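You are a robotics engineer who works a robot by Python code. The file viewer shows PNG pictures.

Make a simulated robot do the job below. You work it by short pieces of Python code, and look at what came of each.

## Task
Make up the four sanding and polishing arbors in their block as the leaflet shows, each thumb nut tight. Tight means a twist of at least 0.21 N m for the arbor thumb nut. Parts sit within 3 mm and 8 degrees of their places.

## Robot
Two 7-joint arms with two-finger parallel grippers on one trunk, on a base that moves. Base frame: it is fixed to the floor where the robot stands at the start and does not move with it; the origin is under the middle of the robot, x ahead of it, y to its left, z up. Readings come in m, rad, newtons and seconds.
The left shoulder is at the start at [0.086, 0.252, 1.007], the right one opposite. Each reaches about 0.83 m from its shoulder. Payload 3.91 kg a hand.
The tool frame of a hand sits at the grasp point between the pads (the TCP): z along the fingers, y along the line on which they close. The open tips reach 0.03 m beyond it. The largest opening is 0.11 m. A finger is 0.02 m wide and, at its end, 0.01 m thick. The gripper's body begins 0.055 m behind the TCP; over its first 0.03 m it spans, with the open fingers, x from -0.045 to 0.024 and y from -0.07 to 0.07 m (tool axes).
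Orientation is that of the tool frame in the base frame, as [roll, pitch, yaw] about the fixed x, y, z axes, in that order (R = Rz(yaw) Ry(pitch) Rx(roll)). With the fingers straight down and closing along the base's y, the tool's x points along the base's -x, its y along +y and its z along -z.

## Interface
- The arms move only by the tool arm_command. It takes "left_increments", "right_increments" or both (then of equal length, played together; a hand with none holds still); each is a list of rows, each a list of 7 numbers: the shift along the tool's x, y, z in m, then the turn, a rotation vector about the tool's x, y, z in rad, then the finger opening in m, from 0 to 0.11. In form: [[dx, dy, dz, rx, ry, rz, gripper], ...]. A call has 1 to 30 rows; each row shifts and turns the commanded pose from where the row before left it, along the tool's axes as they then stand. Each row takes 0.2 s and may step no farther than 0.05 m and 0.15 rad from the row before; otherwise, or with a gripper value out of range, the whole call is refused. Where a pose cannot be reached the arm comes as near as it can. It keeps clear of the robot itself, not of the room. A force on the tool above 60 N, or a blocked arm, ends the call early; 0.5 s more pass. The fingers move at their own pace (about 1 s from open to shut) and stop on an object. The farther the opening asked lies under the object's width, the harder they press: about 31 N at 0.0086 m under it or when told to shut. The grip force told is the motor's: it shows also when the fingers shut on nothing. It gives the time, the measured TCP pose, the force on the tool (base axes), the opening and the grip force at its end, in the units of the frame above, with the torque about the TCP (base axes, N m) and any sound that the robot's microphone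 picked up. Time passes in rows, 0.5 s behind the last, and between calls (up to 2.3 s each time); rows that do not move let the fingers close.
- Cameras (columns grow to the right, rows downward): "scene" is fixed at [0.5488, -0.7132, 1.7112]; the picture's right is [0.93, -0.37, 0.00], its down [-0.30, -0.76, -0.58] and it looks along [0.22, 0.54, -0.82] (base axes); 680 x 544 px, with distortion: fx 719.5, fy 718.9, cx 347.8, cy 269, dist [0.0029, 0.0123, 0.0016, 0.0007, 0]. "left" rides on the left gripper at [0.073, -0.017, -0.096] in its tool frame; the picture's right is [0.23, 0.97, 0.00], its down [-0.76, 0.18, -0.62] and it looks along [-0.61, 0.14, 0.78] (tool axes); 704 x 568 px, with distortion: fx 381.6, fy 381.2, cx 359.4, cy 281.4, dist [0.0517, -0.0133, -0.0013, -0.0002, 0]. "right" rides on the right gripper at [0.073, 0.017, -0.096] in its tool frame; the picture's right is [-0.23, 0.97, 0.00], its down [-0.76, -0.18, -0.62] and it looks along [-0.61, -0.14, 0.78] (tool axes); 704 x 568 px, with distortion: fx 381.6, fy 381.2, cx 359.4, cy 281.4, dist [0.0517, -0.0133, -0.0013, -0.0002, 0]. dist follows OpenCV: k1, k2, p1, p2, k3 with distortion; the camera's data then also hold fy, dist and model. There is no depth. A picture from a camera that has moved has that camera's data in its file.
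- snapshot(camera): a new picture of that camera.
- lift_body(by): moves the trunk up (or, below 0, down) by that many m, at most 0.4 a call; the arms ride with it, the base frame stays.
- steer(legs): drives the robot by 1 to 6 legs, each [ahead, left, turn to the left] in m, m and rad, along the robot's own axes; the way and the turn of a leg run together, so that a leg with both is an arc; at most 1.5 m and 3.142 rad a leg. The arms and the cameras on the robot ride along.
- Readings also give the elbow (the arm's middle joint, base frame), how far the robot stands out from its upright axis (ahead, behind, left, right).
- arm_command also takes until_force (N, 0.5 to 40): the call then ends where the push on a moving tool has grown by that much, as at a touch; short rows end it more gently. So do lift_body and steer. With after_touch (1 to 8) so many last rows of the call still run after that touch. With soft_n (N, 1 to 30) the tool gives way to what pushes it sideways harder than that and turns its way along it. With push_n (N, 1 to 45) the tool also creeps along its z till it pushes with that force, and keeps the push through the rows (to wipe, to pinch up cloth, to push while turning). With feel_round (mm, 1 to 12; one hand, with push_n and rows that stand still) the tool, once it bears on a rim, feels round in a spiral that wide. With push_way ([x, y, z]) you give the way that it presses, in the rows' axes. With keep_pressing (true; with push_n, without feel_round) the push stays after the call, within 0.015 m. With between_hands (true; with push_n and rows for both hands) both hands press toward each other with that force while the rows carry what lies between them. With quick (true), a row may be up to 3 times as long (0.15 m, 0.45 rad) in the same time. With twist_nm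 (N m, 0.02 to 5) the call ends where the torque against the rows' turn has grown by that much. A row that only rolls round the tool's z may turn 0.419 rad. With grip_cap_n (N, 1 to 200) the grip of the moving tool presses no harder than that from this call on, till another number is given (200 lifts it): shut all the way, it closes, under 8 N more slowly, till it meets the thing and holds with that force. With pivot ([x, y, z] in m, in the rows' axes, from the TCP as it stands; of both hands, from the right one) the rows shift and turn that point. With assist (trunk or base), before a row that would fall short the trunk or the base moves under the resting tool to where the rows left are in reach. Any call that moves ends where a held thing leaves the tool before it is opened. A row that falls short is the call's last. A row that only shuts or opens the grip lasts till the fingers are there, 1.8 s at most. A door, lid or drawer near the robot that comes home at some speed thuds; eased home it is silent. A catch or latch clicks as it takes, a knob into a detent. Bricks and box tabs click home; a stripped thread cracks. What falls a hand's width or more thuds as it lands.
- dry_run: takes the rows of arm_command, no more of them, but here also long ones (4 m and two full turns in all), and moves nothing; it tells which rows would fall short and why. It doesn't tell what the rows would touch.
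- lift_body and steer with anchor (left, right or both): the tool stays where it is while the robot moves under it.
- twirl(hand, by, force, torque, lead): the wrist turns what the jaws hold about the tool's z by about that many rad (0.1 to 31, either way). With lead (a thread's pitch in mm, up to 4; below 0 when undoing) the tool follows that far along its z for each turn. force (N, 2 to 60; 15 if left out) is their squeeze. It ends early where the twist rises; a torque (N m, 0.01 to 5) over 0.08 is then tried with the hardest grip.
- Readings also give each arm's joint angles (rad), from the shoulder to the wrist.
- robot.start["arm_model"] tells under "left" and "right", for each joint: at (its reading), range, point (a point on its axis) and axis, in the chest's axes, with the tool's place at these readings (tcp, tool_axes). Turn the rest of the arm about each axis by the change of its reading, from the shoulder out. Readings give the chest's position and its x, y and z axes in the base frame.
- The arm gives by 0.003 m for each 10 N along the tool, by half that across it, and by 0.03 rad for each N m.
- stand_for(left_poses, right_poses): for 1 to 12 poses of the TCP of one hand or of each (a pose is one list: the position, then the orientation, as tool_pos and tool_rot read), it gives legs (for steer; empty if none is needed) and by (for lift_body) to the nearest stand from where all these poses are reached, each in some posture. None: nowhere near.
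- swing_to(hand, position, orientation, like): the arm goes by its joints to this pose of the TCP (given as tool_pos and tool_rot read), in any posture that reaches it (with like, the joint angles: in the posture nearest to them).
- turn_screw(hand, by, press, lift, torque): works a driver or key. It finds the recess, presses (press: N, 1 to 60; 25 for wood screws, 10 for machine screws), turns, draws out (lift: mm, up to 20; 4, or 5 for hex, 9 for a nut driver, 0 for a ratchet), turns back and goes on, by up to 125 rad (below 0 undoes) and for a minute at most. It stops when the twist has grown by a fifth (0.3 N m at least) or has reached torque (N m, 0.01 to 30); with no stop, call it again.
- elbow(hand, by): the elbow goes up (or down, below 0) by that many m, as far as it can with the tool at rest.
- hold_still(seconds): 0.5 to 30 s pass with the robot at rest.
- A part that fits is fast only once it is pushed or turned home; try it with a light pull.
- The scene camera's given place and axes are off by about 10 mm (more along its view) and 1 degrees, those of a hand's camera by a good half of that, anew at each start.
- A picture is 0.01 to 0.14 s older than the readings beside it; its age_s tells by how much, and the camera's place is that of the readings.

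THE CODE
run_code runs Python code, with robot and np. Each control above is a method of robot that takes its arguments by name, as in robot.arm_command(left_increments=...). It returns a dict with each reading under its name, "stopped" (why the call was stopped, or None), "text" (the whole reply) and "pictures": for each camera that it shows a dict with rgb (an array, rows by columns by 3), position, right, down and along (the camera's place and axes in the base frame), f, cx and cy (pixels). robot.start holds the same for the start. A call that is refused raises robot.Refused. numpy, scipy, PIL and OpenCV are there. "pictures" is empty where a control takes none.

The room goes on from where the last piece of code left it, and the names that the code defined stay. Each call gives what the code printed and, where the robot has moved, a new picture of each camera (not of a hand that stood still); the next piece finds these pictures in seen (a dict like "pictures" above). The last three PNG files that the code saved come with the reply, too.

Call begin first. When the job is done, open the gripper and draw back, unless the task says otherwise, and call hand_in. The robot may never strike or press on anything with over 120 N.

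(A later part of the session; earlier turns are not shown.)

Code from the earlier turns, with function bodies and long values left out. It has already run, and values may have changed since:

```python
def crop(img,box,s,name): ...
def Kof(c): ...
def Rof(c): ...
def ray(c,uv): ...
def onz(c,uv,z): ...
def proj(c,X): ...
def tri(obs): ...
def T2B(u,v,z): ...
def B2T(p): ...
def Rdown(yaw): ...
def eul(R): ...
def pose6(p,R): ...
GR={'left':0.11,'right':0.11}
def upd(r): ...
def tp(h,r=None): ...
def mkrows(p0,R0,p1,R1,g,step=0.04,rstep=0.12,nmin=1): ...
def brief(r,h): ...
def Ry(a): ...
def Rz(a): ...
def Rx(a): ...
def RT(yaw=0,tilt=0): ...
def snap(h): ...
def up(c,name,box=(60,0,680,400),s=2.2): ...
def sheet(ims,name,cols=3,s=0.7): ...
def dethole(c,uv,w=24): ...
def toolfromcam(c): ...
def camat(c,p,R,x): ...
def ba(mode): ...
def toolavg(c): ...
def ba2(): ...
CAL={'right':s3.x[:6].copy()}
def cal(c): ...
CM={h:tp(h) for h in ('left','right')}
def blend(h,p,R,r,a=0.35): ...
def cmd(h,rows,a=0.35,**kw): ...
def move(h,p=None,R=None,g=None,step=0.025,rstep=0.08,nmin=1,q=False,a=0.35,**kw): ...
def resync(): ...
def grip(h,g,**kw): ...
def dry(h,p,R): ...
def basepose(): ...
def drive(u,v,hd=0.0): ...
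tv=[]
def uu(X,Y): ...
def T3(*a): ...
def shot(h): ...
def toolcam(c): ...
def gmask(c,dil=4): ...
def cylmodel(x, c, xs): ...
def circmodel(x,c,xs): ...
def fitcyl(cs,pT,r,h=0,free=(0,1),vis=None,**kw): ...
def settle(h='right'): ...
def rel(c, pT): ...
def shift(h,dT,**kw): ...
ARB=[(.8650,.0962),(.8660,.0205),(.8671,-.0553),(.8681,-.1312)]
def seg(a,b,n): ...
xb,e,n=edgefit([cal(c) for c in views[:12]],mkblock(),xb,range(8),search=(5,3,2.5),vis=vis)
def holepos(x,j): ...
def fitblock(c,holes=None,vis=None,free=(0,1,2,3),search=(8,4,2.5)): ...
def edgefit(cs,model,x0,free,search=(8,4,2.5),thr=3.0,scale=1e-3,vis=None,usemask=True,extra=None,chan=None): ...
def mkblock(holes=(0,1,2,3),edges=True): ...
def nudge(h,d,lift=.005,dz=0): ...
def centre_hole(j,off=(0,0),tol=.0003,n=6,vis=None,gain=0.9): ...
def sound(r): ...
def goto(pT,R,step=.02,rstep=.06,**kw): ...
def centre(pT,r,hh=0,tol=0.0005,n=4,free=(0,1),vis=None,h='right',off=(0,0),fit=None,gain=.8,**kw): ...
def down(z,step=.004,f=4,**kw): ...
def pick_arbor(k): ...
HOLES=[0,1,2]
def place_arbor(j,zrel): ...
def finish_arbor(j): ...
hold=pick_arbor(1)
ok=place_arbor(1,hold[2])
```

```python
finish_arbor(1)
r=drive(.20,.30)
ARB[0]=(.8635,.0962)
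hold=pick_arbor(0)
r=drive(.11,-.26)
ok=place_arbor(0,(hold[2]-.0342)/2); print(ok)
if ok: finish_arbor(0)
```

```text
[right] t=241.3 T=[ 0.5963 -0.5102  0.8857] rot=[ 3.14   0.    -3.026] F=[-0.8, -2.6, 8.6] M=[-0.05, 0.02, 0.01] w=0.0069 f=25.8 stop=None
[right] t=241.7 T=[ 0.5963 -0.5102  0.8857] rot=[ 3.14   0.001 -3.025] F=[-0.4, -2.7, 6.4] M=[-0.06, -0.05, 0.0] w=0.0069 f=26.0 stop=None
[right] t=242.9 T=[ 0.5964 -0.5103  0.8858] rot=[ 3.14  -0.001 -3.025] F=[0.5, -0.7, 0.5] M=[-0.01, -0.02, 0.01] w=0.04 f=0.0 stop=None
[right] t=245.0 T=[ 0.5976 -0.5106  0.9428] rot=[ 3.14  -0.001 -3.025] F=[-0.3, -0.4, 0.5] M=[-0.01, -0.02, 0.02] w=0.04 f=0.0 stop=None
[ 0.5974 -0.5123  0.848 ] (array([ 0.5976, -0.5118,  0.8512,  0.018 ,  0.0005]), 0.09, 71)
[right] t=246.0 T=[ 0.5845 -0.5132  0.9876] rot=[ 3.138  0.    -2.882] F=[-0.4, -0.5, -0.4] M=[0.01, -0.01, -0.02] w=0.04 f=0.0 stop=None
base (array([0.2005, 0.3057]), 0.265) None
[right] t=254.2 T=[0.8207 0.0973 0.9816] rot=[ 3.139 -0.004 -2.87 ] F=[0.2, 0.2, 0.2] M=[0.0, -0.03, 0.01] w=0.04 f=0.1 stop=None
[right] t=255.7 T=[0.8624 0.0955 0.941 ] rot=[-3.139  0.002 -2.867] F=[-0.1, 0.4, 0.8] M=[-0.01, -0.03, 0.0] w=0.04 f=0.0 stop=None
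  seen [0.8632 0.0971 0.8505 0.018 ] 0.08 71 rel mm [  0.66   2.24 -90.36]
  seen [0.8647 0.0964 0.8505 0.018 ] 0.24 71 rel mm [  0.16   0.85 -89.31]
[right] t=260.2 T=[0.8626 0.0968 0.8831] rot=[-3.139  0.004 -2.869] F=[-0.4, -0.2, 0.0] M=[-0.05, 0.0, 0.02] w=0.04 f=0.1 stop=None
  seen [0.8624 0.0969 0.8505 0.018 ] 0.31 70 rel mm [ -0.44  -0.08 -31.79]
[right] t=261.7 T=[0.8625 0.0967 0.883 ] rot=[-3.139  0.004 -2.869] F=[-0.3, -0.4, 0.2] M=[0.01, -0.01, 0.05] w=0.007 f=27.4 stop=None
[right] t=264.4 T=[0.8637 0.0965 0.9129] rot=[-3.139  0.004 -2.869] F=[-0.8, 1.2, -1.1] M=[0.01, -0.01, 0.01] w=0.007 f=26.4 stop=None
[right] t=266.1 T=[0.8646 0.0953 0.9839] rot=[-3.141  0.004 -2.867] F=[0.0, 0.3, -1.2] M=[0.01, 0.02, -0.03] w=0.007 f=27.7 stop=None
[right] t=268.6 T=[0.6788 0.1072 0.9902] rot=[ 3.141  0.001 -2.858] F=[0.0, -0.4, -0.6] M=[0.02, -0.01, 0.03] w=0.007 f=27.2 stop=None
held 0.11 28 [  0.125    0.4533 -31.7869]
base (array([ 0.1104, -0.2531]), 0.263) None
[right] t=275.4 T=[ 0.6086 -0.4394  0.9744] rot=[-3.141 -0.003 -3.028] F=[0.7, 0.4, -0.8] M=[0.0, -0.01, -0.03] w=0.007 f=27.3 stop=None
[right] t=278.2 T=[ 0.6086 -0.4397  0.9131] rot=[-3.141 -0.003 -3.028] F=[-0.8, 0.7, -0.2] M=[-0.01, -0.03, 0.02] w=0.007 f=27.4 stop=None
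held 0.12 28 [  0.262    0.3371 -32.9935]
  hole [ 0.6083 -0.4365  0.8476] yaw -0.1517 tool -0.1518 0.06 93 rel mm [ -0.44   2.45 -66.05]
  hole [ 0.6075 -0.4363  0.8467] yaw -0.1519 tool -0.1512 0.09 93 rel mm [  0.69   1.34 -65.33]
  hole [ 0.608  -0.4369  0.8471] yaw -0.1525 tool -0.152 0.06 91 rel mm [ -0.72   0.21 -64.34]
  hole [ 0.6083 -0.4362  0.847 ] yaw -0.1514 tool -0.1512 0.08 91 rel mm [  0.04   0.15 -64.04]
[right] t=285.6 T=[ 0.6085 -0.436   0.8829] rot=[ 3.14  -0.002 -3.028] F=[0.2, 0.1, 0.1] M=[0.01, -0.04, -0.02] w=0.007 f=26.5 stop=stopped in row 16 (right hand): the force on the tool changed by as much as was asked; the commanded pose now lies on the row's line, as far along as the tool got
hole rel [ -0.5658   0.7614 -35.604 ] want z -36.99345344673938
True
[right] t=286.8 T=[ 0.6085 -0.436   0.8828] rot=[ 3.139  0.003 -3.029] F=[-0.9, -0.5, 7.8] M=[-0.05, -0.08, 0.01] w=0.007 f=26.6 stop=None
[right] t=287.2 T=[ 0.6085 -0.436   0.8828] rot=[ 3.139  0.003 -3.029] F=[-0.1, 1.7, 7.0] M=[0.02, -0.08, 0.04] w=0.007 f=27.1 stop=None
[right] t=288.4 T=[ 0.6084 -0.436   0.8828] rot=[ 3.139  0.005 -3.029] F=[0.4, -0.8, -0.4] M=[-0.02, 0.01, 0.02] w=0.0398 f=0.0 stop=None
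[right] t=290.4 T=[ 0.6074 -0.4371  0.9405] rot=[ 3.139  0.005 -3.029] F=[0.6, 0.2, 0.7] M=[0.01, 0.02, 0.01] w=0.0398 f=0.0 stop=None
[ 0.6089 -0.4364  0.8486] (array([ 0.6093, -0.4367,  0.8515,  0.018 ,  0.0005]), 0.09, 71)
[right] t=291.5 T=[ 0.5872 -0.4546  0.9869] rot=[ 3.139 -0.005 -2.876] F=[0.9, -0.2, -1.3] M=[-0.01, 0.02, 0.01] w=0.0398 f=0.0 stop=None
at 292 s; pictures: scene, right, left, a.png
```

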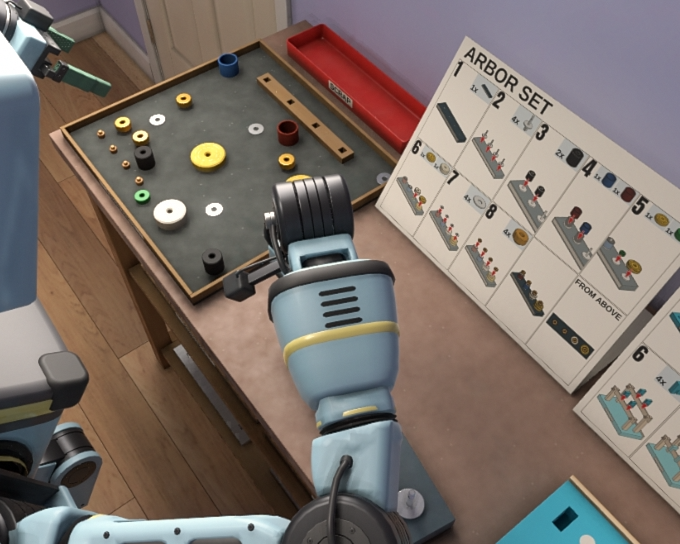

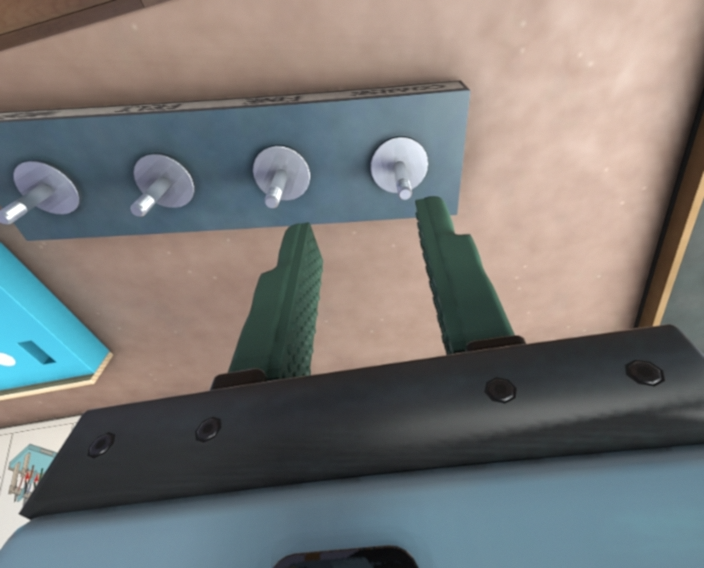

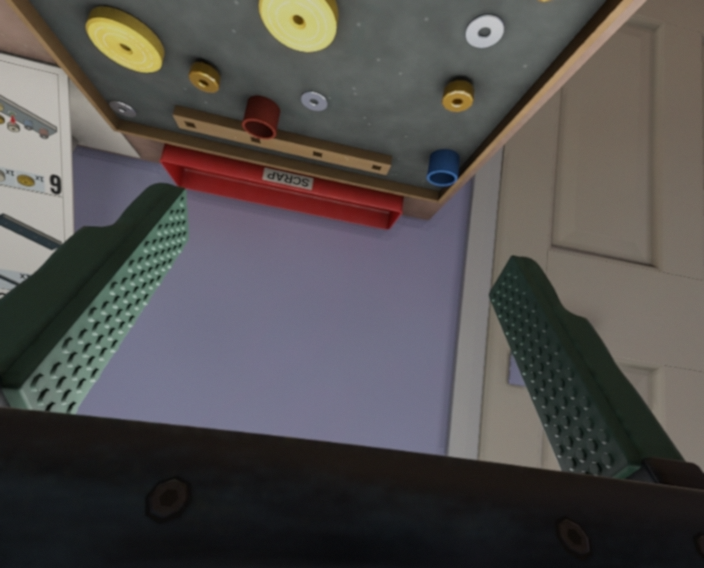

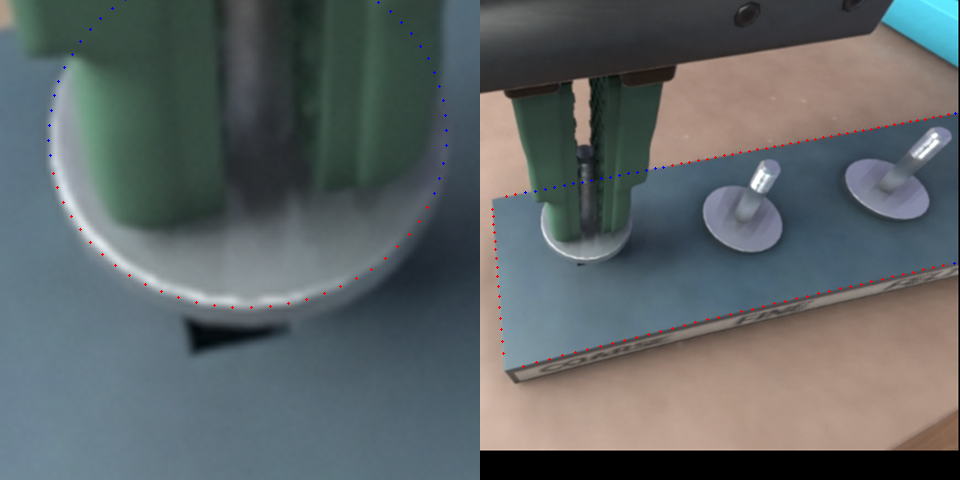

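```python
sv=[]
r=move('right',g=.08,q=True)
for (u,v,z,yaw) in [(.60,-.47,.955,-.15),(.59,-.55,.955,-.15),(.58,-.62,.955,-.15),(.59,-.55,.96,-1.0),(.60,-.47,.96,-1.72),(.59,-.57,.96,-1.72)]:
    goto((u,v,z),RT(yaw,0),q=True); sv.append(shot('right'))
goto((.59,-.50,.99),RT(0,0),q=True)
STUD=[]
vis=[]
xs=[fitblock(c)[0] for c in sv]; print(np.array([np.r_[B2T(x[:3]),x[3]*10] for x in xs]))
xb[:4]=np.mean(xs,0)[:4]
def blockcam(c):  # camera re-placed so that the block sits at its mean pose xb
    x=fitblock(c)[0]; cc=cal(c); R=Rz((xb[3]-x[3])*10); cc['position']=xb[:3]+R@(cc['position']-x[:3])
    for k in ('right','down','along'): cc[k]=R@cc[k]
    return cc
sc=[blockcam(c) for c in sv]
for j in range(4):
    hp=holepos(xb,j)
    f,e,n=edgefit(sc,cylmodel,list(T2B(*(hp+[0,0,.004])))+[.018,.0005],(0,1,2),search=(4,2.5))
    v=[]
    t,e2,n2=edgefit(sc,circmodel,list(f[:3]+[0,0,.040])+[.0035,0],(0,1,2,3),search=(4,2.5,2),vis=v,thr=5); vis+=v[:4]
    print(j,hp,'flange',np.round((B2T(f[:3])-hp)*1000,2),e,'tip',np.round((B2T(t[:3])-hp)*1000,2),t[3],e2,n2)
sheet(vis,'a.png',cols=4,s=.6)
```

```text
[[ 0.5915 -0.5494  0.848  -0.1522]
 [ 0.5917 -0.5503  0.8481 -0.1509]
 [ 0.5915 -0.5504  0.8471 -0.1528]
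 [ 0.5907 -0.5525  0.8478 -0.1533]
 [ 0.5926 -0.5503  0.845  -0.1506]
 [ 0.5909 -0.5541  0.8441 -0.15  ]]
0 [ 0.6086 -0.4392  0.8467] flange [-0.36 -0.43  4.95] 0.39309750026196566 tip [-0.2   0.27 43.14] 0.0031258499165252892 0.18869035911778556 208
1 [ 0.5972 -0.5138  0.8467] flange [0.05 0.56 3.52] 0.46018046248299077 tip [ 0.94  1.48 40.62] 0.003152657352313752 0.4360412895652439 338
2 [ 0.5858 -0.5885  0.8467] flange [ 0.28 -0.03  3.56] 0.41850690865933804 tip [ 0.11  0.3  41.37] 0.0037720564395270838 0.6728177539299042 369
3 [ 0.5744 -0.6632  0.8467] flange [0.13 0.13 4.31] 0.3069705587324427 tip [-0.03  0.19 41.98] 0.0039915532445873245 0.3383686081316907 297
at 310 s; pictures: scene, right, a.png
```

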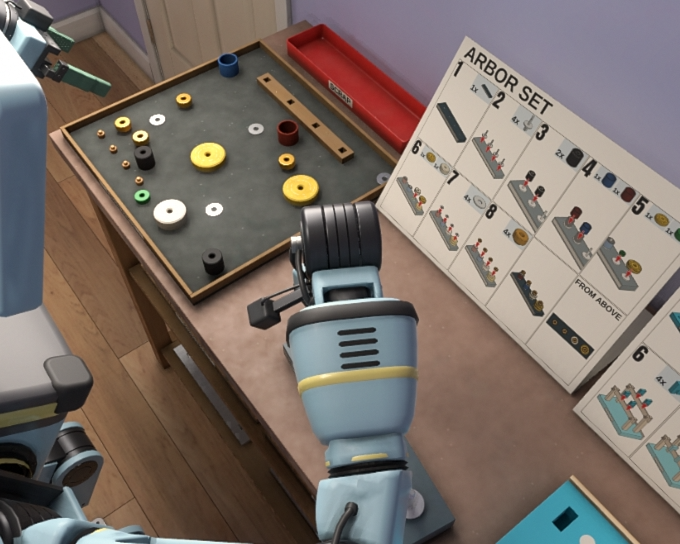

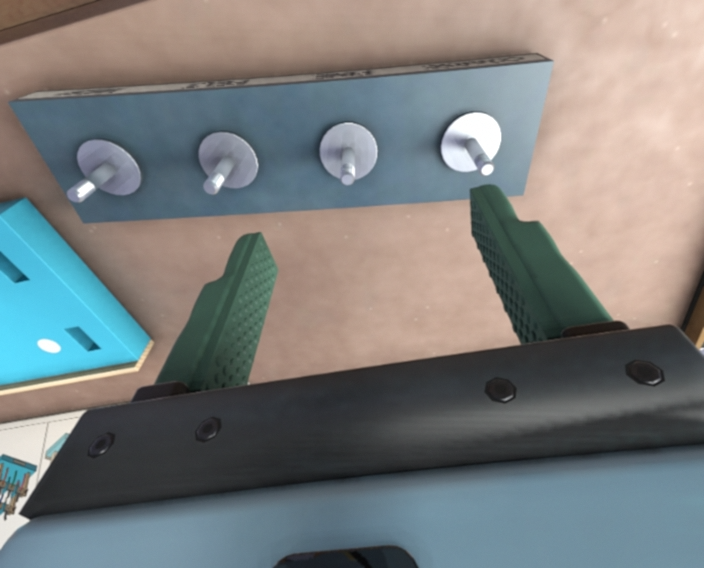

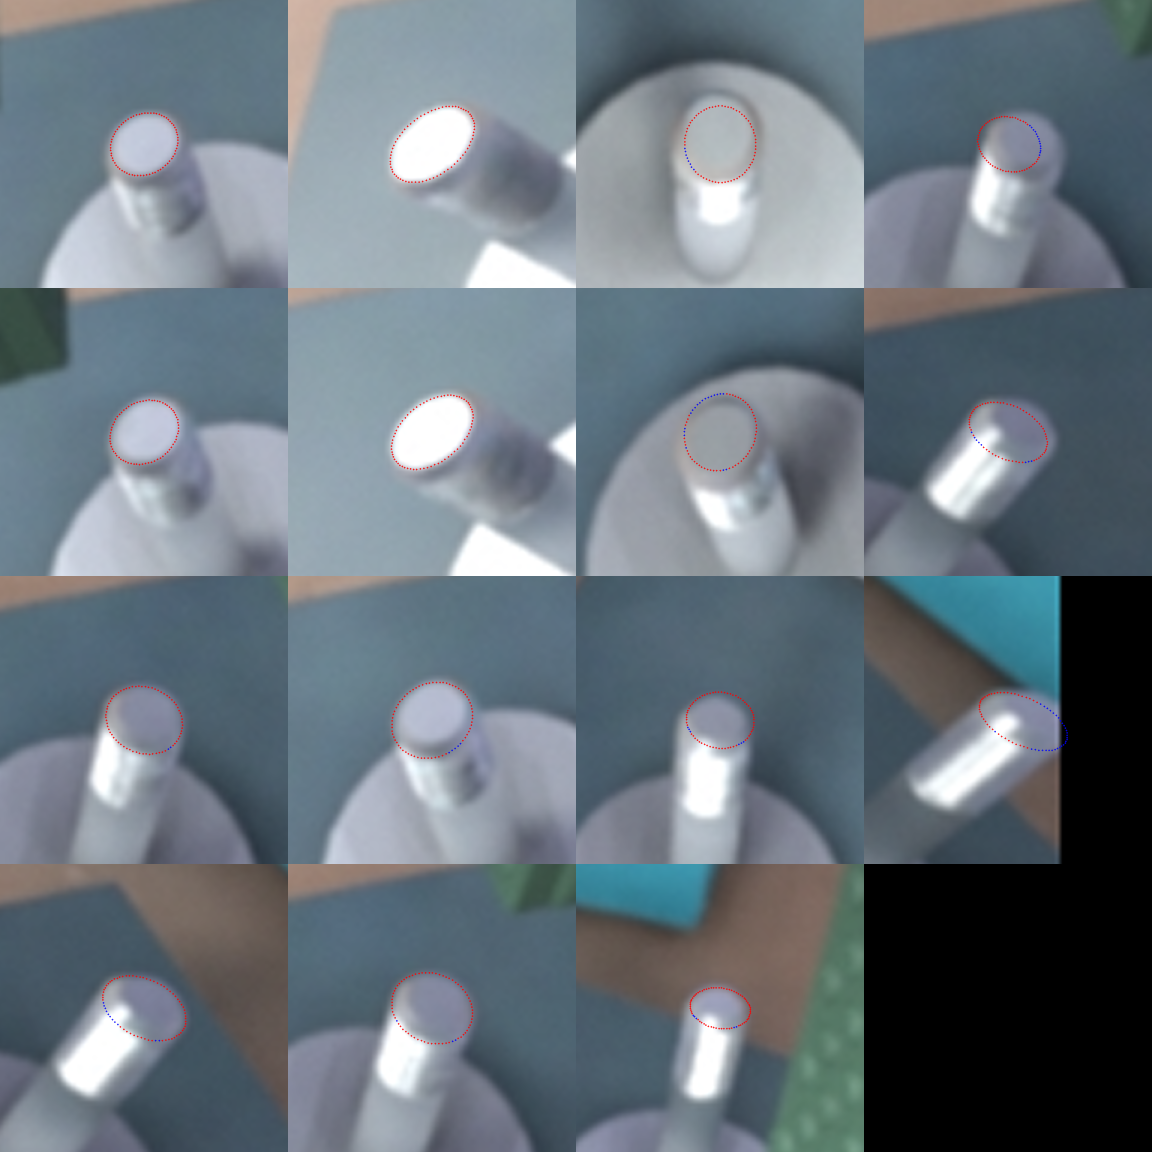

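```python
def TZ(i,x,y,z): return B2T(onz(cal(tv[i]),uu(x,y),z))
PART={}
vis=[]
for name,p,rr,hh,idx in [('drumA',TZ(0,1087,599,.853),.015,.027,[0]),('drumB',(.5903,.0459,.8528),.015,.027,[0,1]),('red',(.8165,-.0446,.8529),.018,.027,[2,3,4,5]),('blue',TZ(2,264,464,.853),.018,.027,[2]),('yelA',(.7625,-.1594,.8403),.03,.014,[0,2,3,4]),('yelB',TZ(1,823,292,.8403),.03,.014,[0,1]),('white',(.5669,-.0836,.8444),.025,.018,[0,1]),('green',TZ(1,1012,644,.834),.013,.008,[1]),('nutA',(.7786,-.096,.842),.0135,.011,[0,1,2,3,4,5])]:
    v=[]; x,e,n=fitcyl([tv[i] for i in idx],p,rr,hh,(0,1,2,3,4) if len(idx)>1 else (0,1,3,4),v); PART[name]=x; print(name,x,e,n); vis+=v[:2]
sheet(vis,'b.png',cols=5,s=.6)
```

```text
drumA [ 0.5729 -0.2076  0.853   0.0145  0.0287] 0.22 72
drumB [0.5897 0.0456 0.8525 0.0149 0.0275] 0.14 109
red [ 0.816  -0.0445  0.8518  0.0167  0.0274] 0.47 288
blue [0.8289 0.1712 0.853  0.0181 0.0276] 0.09 53
yelA [ 0.7627 -0.1594  0.8393  0.0286  0.0114] 0.57 275
yelB [ 0.6797 -0.0076  0.837   0.0291 -0.0007] 0.36 125
white [ 0.5665 -0.0841  0.8418  0.0253  0.0148] 0.37 115
green [ 0.5487 -0.0202  0.834   0.0119  0.0006] 0.08 72
nutA [ 0.7791 -0.0963  0.8408  0.013   0.0116] 0.85 368
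at 310 s; pictures: b.png
```

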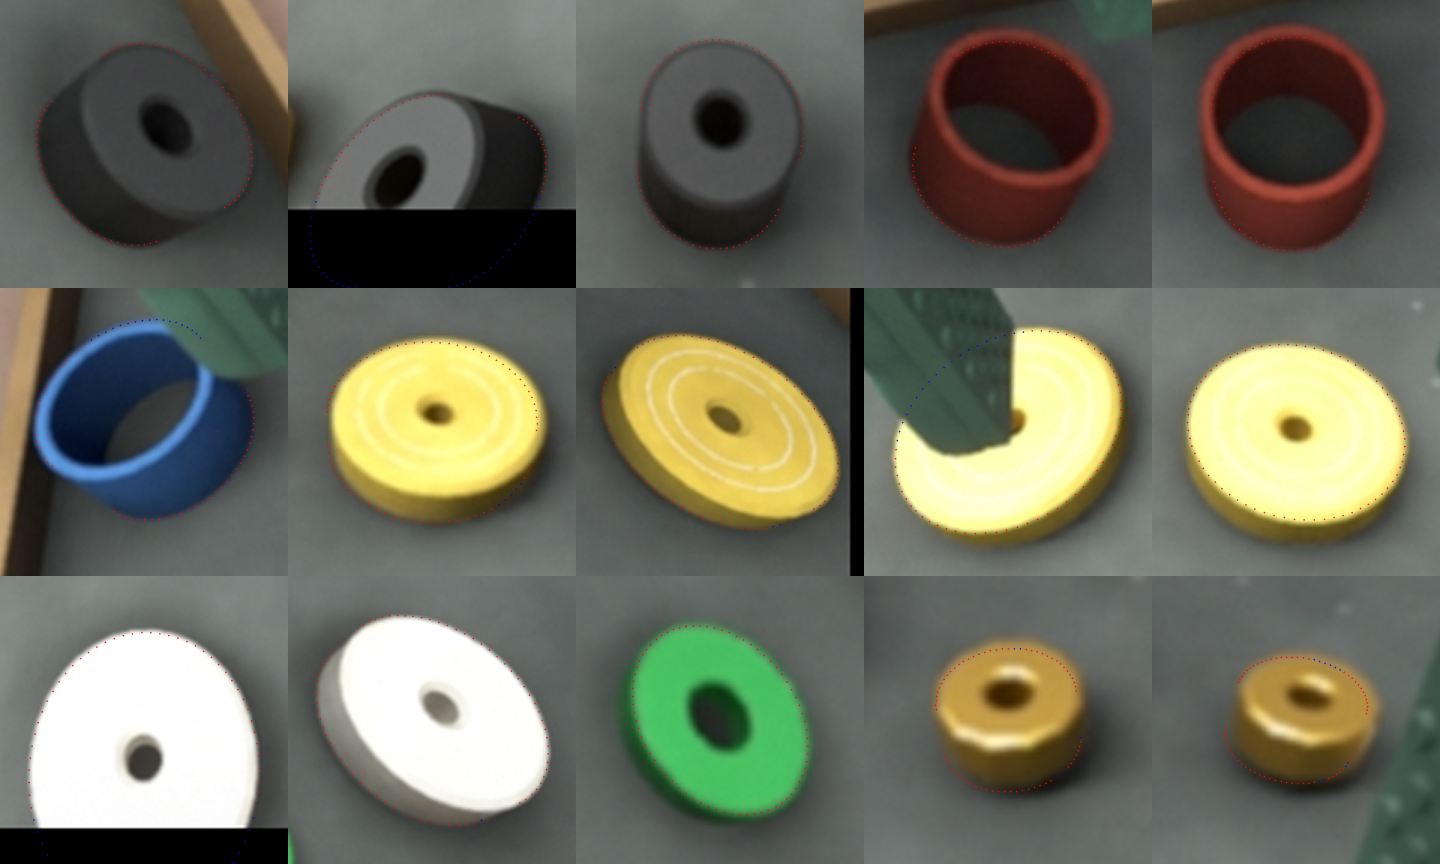

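```python
xb[:3]=T2B(.5915,-.5499,.8476); xb[3]=-.01522
M={'drumA':(.5729,-.2076,.015),'drumB':(.5897,.0456,.015),'red':(.816,-.0445,.018),'blue':(.8289,.1712,.018),'yelA':(.7627,-.1594,.03),'yelB':(*TZ(1,823,292,.840)[:2],.03),'white':(.5665,-.0841,.026),'green':(.5487,-.0202,.012),
'nutA':(.7787,-.096,.014),'nutB':(*TZ(1,450,285,.842)[:2],.014),'nutC':(*TZ(1,590,527,.842)[:2],.014),'nutD':(*TZ(1,433,596,.842)[:2],.014),
'wA':(.6297,-.1088,.0135),'wB':(.7842,.0097,.0135),'wC':(*TZ(1,483,432,.827)[:2],.0135),'wD':(.8927,-.2171,.0135)}
for i,(x,y) in enumerate([(886,632),(741,673),(587,718),(421,768)]): M['riv%d'%i]=(*TZ(1,x,y,.828)[:2],.006)
for k,v in M.items(): print(k,np.array(v))
print('rim far right corner',T3((2,1192,101),(4,877,157),(5,1196,283)))
print('right rim',TZ(4,1000,340,.84),TZ(4,1240,795,.84),TZ(0,1290,795,.84),'bottom',TZ(4,875,190,.826),TZ(4,1205,795,.826),TZ(0,1260,795,.826))
print('left rim bottom',TZ(2,175,795,.826),TZ(2,232,385,.826),TZ(1,275,795,.826),'far bottom',TZ(2,355,285,.826),'front',TZ(1,1200,755,.84))
print('leaflet corner',T3((2,1340,240),(3,1230,287),(4,1003,330)))
print('rack',TZ(2,472,393,.826),TZ(4,719,355,.826))
```

```text
drumA [ 0.5729 -0.2076  0.015 ]
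drumB [0.5897 0.0456 0.015 ]
red [ 0.816  -0.0445  0.018 ]
blue [0.8289 0.1712 0.018 ]
yelA [ 0.7627 -0.1594  0.03  ]
yelB [ 0.6778 -0.0066  0.03  ]
white [ 0.5665 -0.0841  0.026 ]
green [ 0.5487 -0.0202  0.012 ]
nutA [ 0.7787 -0.096   0.014 ]
nutB [0.7132 0.137  0.014 ]
nutC [0.6072 0.0968 0.014 ]
nutD [0.5983 0.1452 0.014 ]
wA [ 0.6297 -0.1088  0.0135]
wB [0.7842 0.0097 0.0135]
wC [0.6551 0.1306 0.0135]
wD [ 0.8927 -0.2171  0.0135]
riv0 [0.5607 0.0132 0.006 ]
riv1 [0.56   0.0596 0.006 ]
riv2 [0.5593 0.1059 0.006 ]
riv3 [0.5587 0.1522 0.006 ]
rim far right corner (array([ 0.9237, -0.2339,  0.8411]), array([1.1, 1.9, 1.8]))
right rim [ 0.8331 -0.2405  0.84  ] [ 0.7075 -0.2348  0.84  ] [ 0.5224 -0.2385  0.84  ] bottom [ 0.92   -0.2326  0.826 ] [ 0.7084 -0.2344  0.826 ] [ 0.5231 -0.2393  0.826 ]
left rim bottom [0.7504 0.1949 0.826 ] [0.8782 0.1988 0.826 ] [0.5625 0.1912 0.826 ] far bottom [0.9156 0.1563 0.826 ] front [ 0.5141 -0.0532  0.84  ]
leaflet corner (array([ 0.8399, -0.2467,  0.8342]), array([0.7, 0.9, 0.4]))
rack [0.8537 0.1115 0.826 ] [ 0.8565 -0.1472  0.826 ]
at 310 s; pictures: none, as the robot has not moved
```

```python
MAT=.8255
def approach(name,ztop,r_,hh,yaw,g,zh=None,stand=None,**kw):
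    p=M[name]
    if stand: drive(*stand)
    goto((p[0],p[1],.985),RT(yaw,0),g=g,q=True)
    goto((p[0],p[1],zh or ztop+.05),RT(yaw,0),step=.012,q=True)
    vis=[];x,d,c=centre((p[0],p[1],ztop),r_,hh,vis=vis,tol=.001,n=3,**kw); sheet(vis[-1:],'a.png',cols=1,s=1)
    return x
x=approach('drumA',.8535,.015,.028,-1.57,.05,stand=(.10,0.0))
```

```text
base (array([0.102 , 0.0041]), 0.271) None
  seen [ 0.571  -0.2076  0.8535  0.015 ] 0.48 72 rel mm [ -1.32   0.64 -49.01]
  seen [ 0.5717 -0.2078  0.8535  0.015 ] 0.2 72 rel mm [ -0.98   0.06 -49.98]
at 322 s; pictures: scene, right, left, a.png
```

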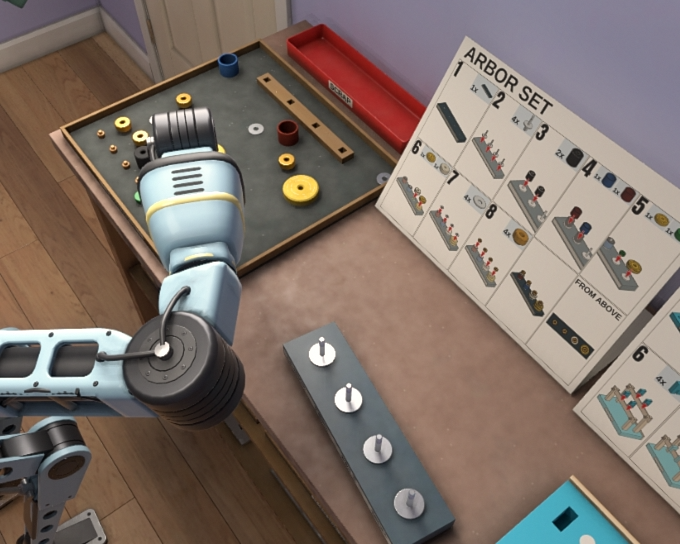

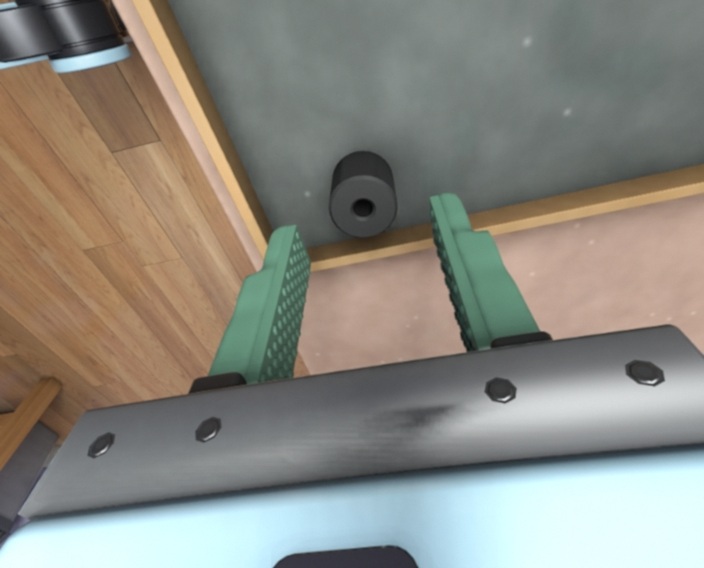

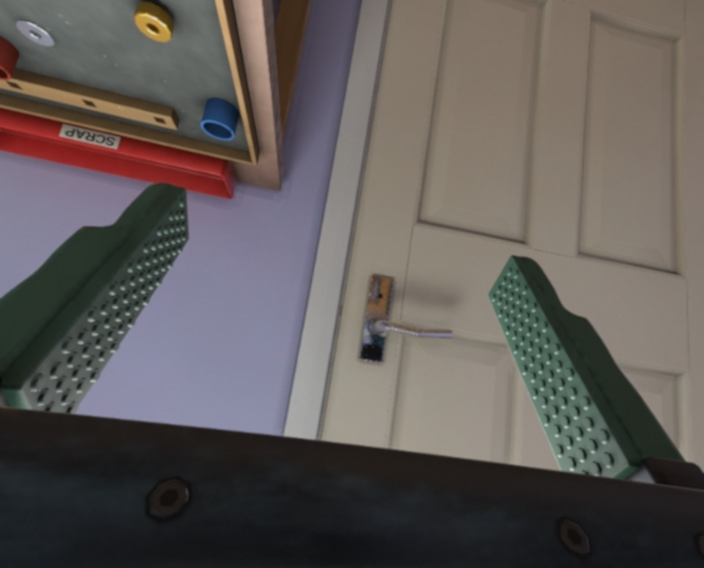

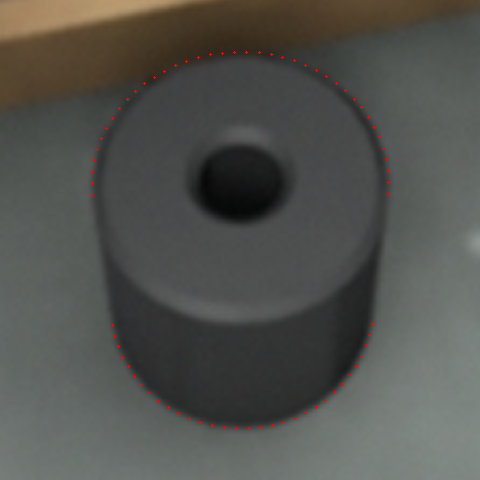

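```python
def intool(c,pT):
    p,R=toolavg(c); return R.T@(T2B(*pT[:3])-p)
FLIP=np.diag([-1,1,-1.])
def heldfit(c,o,r_,hh,free=(0,1),vis=None,model=None,**kw):
    ct=camat(c,np.zeros(3),FLIP,CAL['right'])
    x,e,n=edgefit([ct],model or cylmodel,list(FLIP@o)+[r_,hh],free,vis=vis,**kw); return FLIP@x[:3],round(e,2),n
def grab(x,r_,hh,ztcp,cap=15,free=(0,1),tol=.0006,lift=.985,**kw):
    r=down(ztcp); assert not r['stopped']
    vis=[]; x,d,c=centre(x,r_,hh,vis=vis,n=4,tol=tol,free=free,**kw); o=intool(c,x); print('before',o*1000)
    r=grip('right',0.0,grip_cap_n=cap); assert abs(r['right_grip_width']-2*r_)<.005
    r=shift('right',(0,0,.015),step=.003,until_force=8); assert not r['stopped']
    r=shift('right',(0,0,lift-CM['right'][0][2]),step=.015)
    c=shot('right'); o[1]=.0003; o2,e,n=heldfit(c,o,r_,hh,(0,1),vis,search=(4,2.5),**kw); print('held',o2*1000,e,n); sheet(vis[-2:],'a.png',cols=2,s=1)
    return o,o2
o,o2=grab(x,.015,.028,.8655)
```

```text
[right] t=324.6 T=[ 0.5727 -0.2078  0.8637] rot=[-3.14   0.004  1.841] F=[-0.4, -0.1, -0.2] M=[0.01, 0.03, 0.01] w=0.0505 f=0.1 stop=None
  seen [ 0.5713 -0.207   0.8535  0.015 ] 0.6 71 rel mm [ -0.68   0.67 -10.73]
Traceback (most recent call last):
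  File "code43", line 16, in <module>
    o,o2=grab(x,.015,.028,.8655)
         ~~~~^^^^^^^^^^^^^^^^^^^
  File "code43", line 10, in grab
    vis=[]; x,d,c=centre(x,r_,hh,vis=vis,n=4,tol=tol,free=free,**kw); o=intool(c,x); print('before',o*1000)
                  ~~~~~~^^^^^^^^^^^^^^^^^^^^^^^^^^^^^^^^^^^^^^^^^^^^
  File "code35", line 14, in centre
    assert np.hypot(d[0],d[1])<0.010 and e<.6
           ^^^^^^^^^^^^^^^^^^^^^^^^^^^^^^^^^^
AssertionError
at 325 s; pictures: scene, right
```

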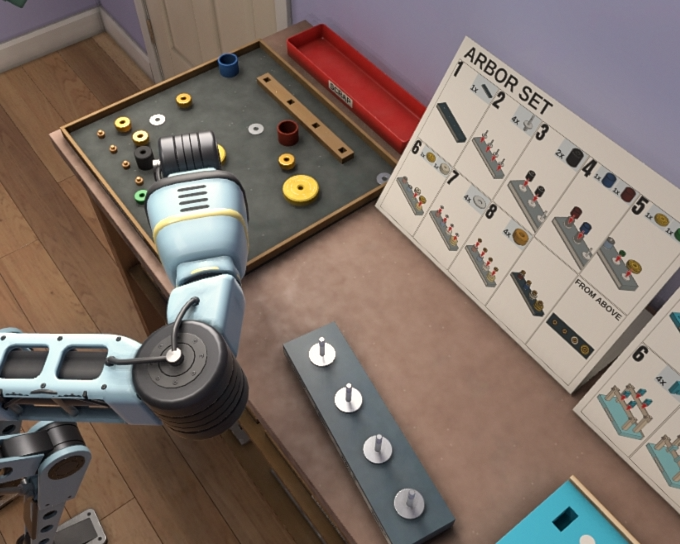

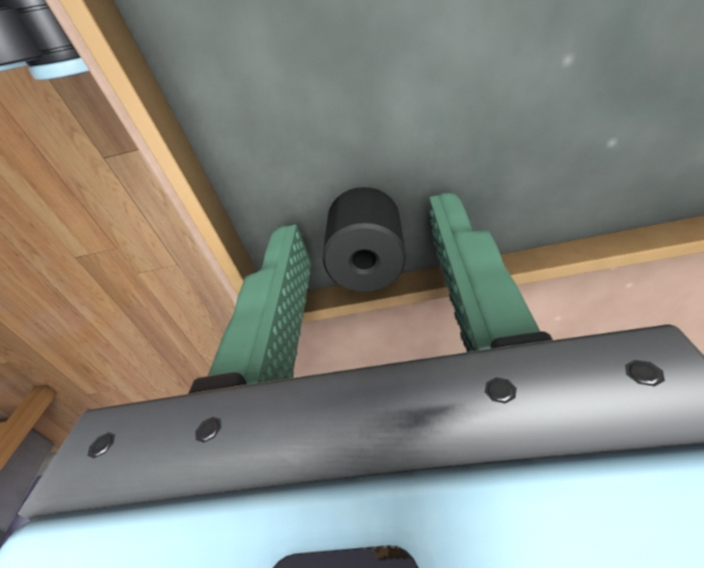

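```python
c=shot('right')
print(fitcyl([c],(.5713,-.207,.8525),.015,.026,(0,1))); print(fitcyl([c],(.5713,-.207,.8525),.015,.026,(0,1,2,4)));print(fitcyl([c],(.5713,-.207,.8525),.015,.026,(0,1,3,4)))
x=np.array([.5713,-.207,.8525])
o,o2=grab(x,.015,.026,.8655)
```

```text
(array([ 0.5713, -0.2066,  0.8525,  0.015 ,  0.026 ]), 0.27, 72)
(array([ 0.571 , -0.2078,  0.8513,  0.015 ,  0.0275]), 0.16, 72)
(array([ 0.5712, -0.2069,  0.8525,  0.0148,  0.0272]), 0.16, 72)
[right] t=325.0 T=[ 0.5726 -0.2078  0.8637] rot=[-3.14   0.004  1.841] F=[0.1, 0.5, -0.4] M=[-0.05, 0.03, -0.02] w=0.0505 f=0.2 stop=None
  seen [ 0.5715 -0.207   0.8525  0.015 ] 0.31 72 rel mm [ -0.34   0.62 -11.72]
  seen [ 0.5718 -0.2066  0.8525  0.015 ] 0.23 72 rel mm [ -0.37   1.02 -11.33]
  seen [ 0.5714 -0.2069  0.8525  0.015 ] 0.36 72 rel mm [  0.35  -0.01 -11.98]
before [ 0.0214  0.3807 11.9808]
[right] t=328.8 T=[ 0.5708 -0.206   0.8646] rot=[-3.14   0.004  1.841] F=[0.4, 0.2, 3.0] M=[0.0, 0.01, 0.01] w=0.0289 f=15.7 stop=None
[right] t=330.5 T=[ 0.5719 -0.2062  0.8792] rot=[-3.14   0.004  1.841] F=[0.1, 0.4, 0.2] M=[-0.01, 0.0, -0.01] w=0.0289 f=15.1 stop=None
[right] t=332.5 T=[ 0.5715 -0.2057  0.9873] rot=[-3.14   0.004  1.841] F=[-0.3, 0.7, 1.3] M=[0.01, 0.0, 0.01] w=0.0289 f=15.0 stop=None
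held [ 0.1435  0.4633 11.9808] 0.14 46
at 333 s; pictures: scene, right, a.png
```

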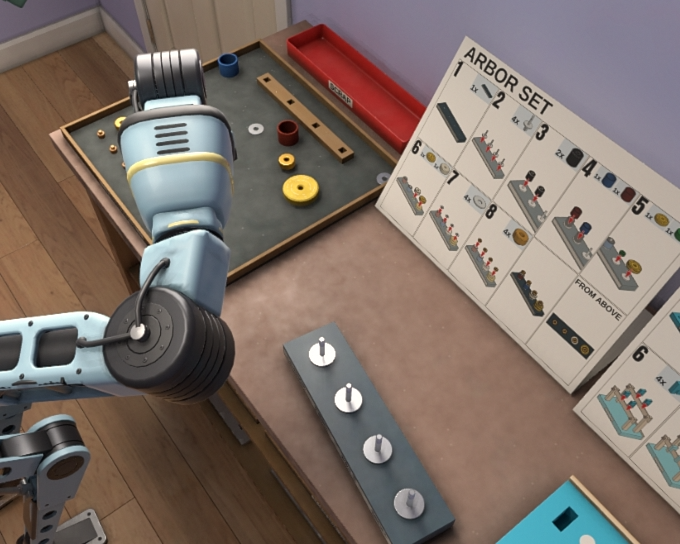

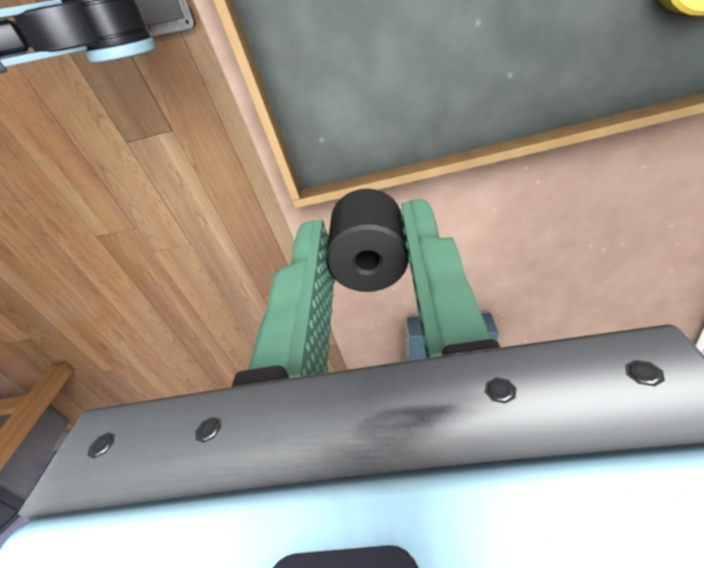

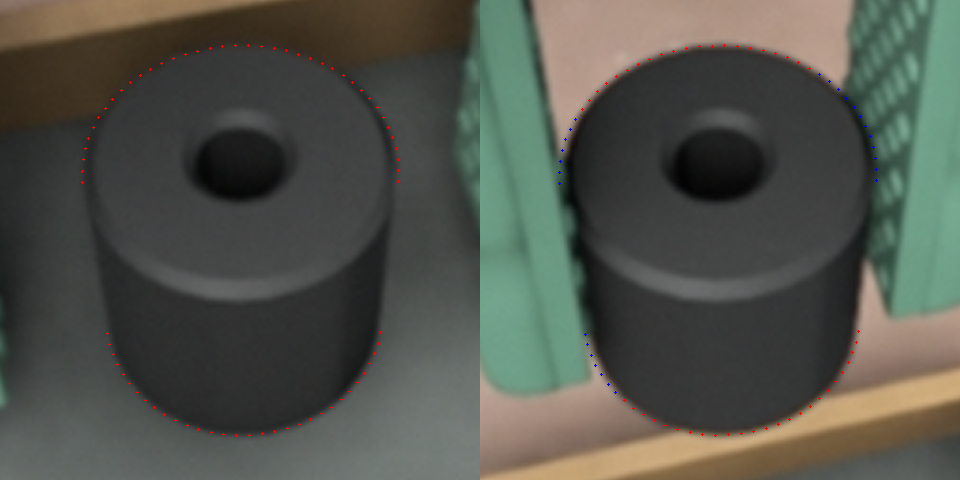

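```python
HOLES=[]; YB=-0.152; STUDZ=.8908
def centre_stud(j,o,tol=.0004,n=7,gain=.6,vis=None,extra=None):
    for i in range(n):
        c=shot('right'); x,e,m=fitblock(c,[],vis); hp=holepos(x,j); d=rel(c,hp); d[:2]-=B2T(toolavg(c)[1]@o)[:2]
        print('  stud',hp,'yaw',round(x[3]*10,4),round(e,2),m,'rel mm',np.round(d*1000,2))
        assert np.linalg.norm(hp-holepos(xb,j))<.005
        if np.hypot(d[0],d[1])<tol or i==n-1: break
        assert np.hypot(d[0],d[1])<0.008
        nudge('right',d*gain,lift=.004)
    return x,d,c
def hover(j,o,zbot,yaw=YB,gap=.004,**kw):
    hp=holepos(xb,j); bu,bv=basepose()[0]
    goto((bu+.48,bv-.2,.99),RT(yaw,0),q=True)
    drive(.11,hp[1]+.2)
    goto((hp[0],hp[1],.985),RT(yaw,0),q=True)
    r=down(STUDZ+gap+zbot,step=.005); assert not r['stopped']
    vis=[]; x,d,c=centre_stud(j,np.array([o[0],o[1],zbot]),vis=vis,**kw); sheet(vis[-1:],'a.png',cols=1,s=2)
    return x,d,c
x,d,c=hover(0,o2,.039)
print(fitcyl([c],holepos(x,0)+[0,0,.0037],.018,.0005,(0,1),search=(3,2))[0][:3]-holepos(x,0))
```

```text
base (array([ 0.106 , -0.2432]), 0.268) None
[right] t=344.4 T=[ 0.6104 -0.4372  0.934 ] rot=[-3.139  0.    -3.027] F=[0.2, 0.4, -0.8] M=[0.01, -0.01, -0.02] w=0.0289 f=15.0 stop=None
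  stud [ 0.6087 -0.4358  0.8464] yaw -0.1508 0.07 99 rel mm [ -1.42   0.91 -86.76]
  stud [ 0.6092 -0.437   0.8458] yaw -0.1507 0.08 100 rel mm [  0.28  -0.14 -87.74]
[ 0.0002 -0.0001  0.0037]
at 345 s; pictures: scene, right, left, a.png
```

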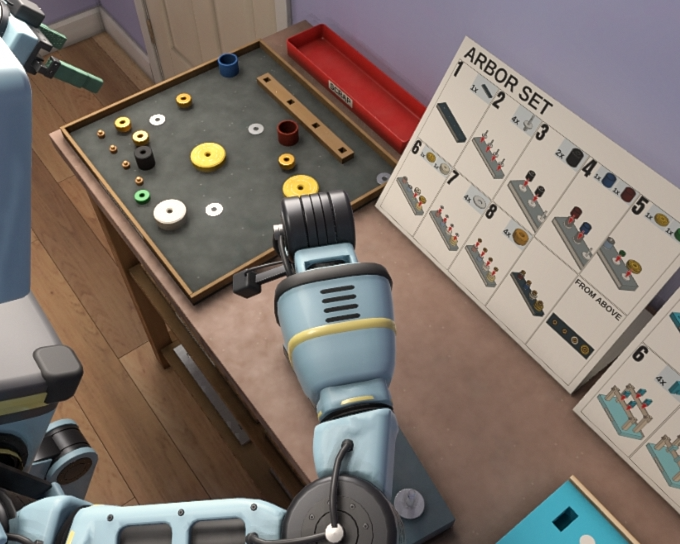

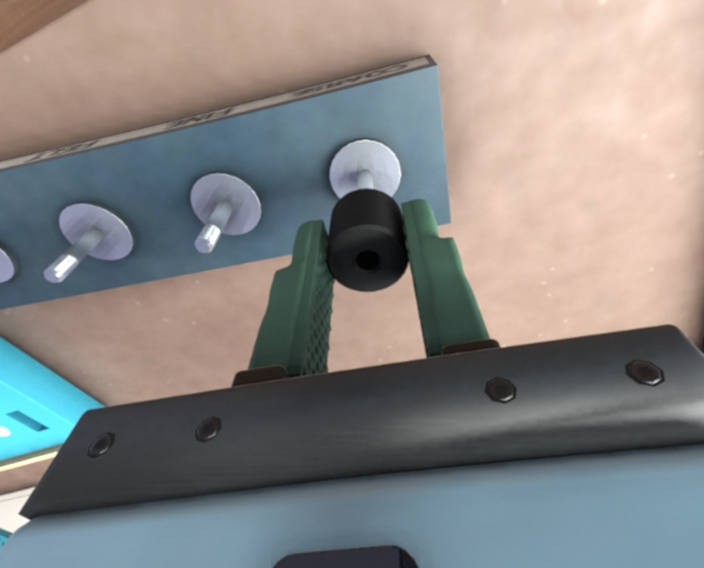

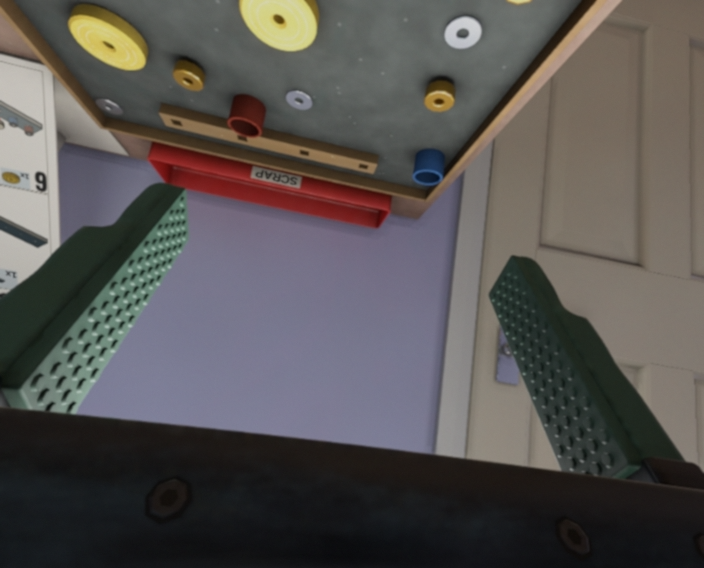

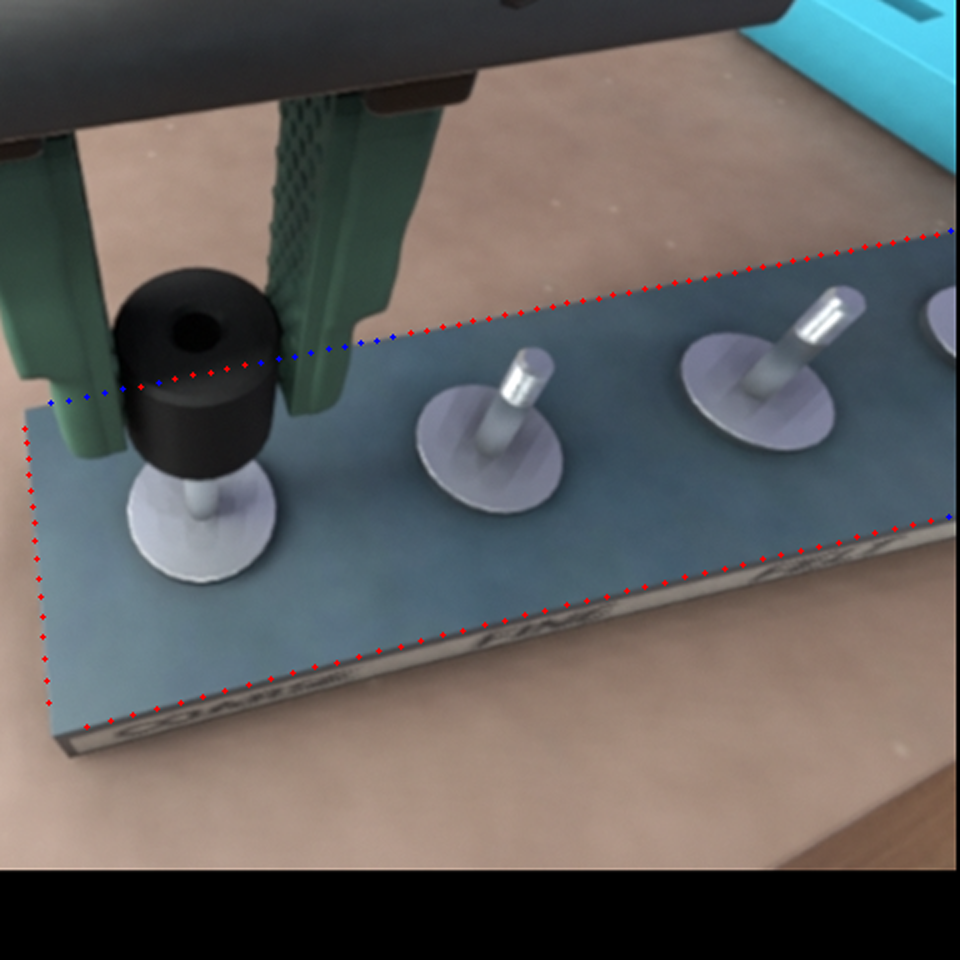

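```python
FL=.0037  # flange top over the block top
def insert(j,zbot,stack=0.0,f=5,step=.002):
    zt=xb[2]+FL+stack+zbot
    r=down(zt-.004,step=step,f=f,a=0)
    c=shot('right'); x,e,m=fitblock(c,[]); d=rel(c,holepos(x,j)); gap=-d[2]-zbot-FL-stack
    print('rel',d*1000,'gap mm',round(gap*1000,1),'by reading',round((tp('right')[0][2]-zt)*1000,1)); return gap
gap=insert(0,.039)
```

```text
[right] t=346.8 T=[ 0.6087 -0.4358  0.9288] rot=[-3.139  0.    -3.027] F=[-0.7, 0.1, -0.3] M=[-0.02, -0.01, -0.02] w=0.0289 f=15.2 stop=stopped in row 4 (right hand): the force on the tool changed by as much as was asked; the commanded pose now lies on the row's line, as far along as the tool got
rel [ -0.3393  -0.1886 -81.6032] gap mm 38.9 by reading 38.5
at 347 s; pictures: scene, right
```

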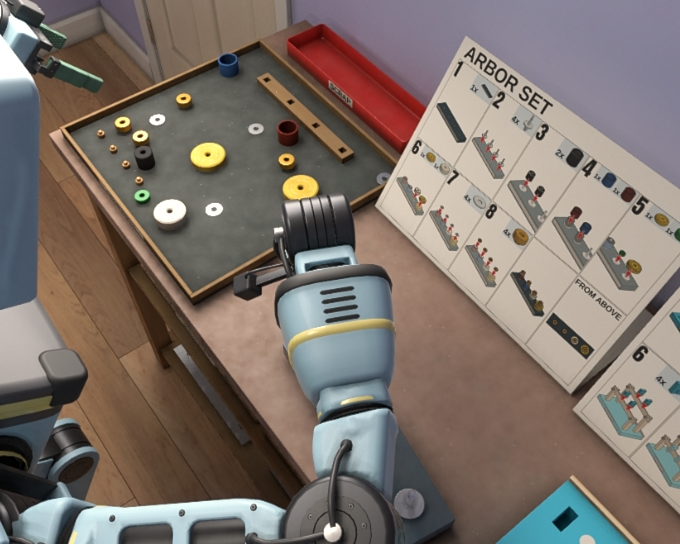

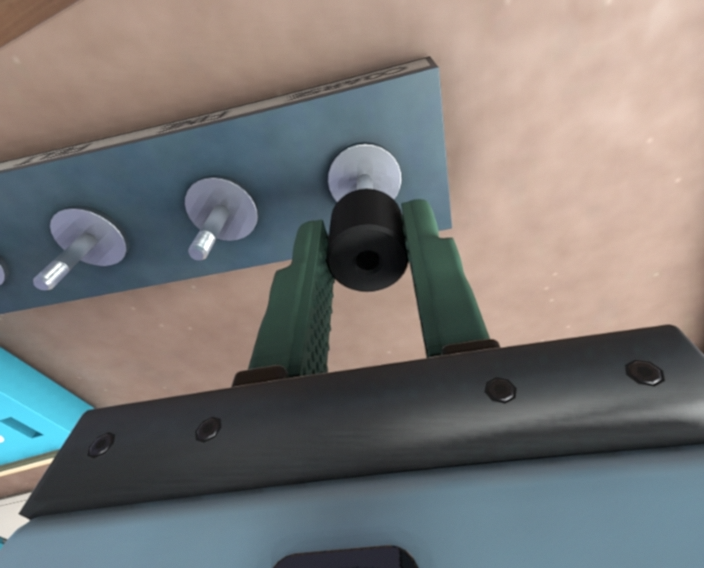

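```python
r=cmd('right',[[0,0,0,0,0,0,GR['right']]]*5,push_n=6,feel_round=2); brief(r,'right'); sound(r)
def depth(j,zbot,stack=0):
    c=shot('right'); x,e,m=fitblock(c,[]); d=rel(c,holepos(x,j)); gap=-d[2]-zbot-FL-stack
    print('rel',d*1000,'gap mm',round(gap*1000,1),'block moved',np.round(B2T(x[:3]-xb[:3])*1000,1)); return gap,c
gap,c=depth(0,.039); print(heldfit(c,o2,.015,.026,(0,1),search=(4,2.5)))
```

```text
[right] t=355.6 T=[ 0.606  -0.439   0.8916] rot=[ 3.13   0.012 -3.024] F=[1.8, 2.7, 1.2] M=[0.15, -0.07, -0.03] w=0.0289 f=14.7 stop=stopped in row 5 (right hand): it sank and bears again, or is held from two sides; the commanded pose is now the measured one
  >> ['the right tool went since the first touch: [-0.0014, -0.0022, 0.0003]', 'stopped in row 5 (right hand): it sank and bears again, or is held from two sides; the commanded pose is now the measured one']
rel [  1.3016   1.5201 -44.4341] gap mm 1.7 block moved [-1.3  1.1 -0.2]
(array([0.0002, 0.0004, 0.012 ]), 0.12, 46)
at 356 s; pictures: scene, right
```

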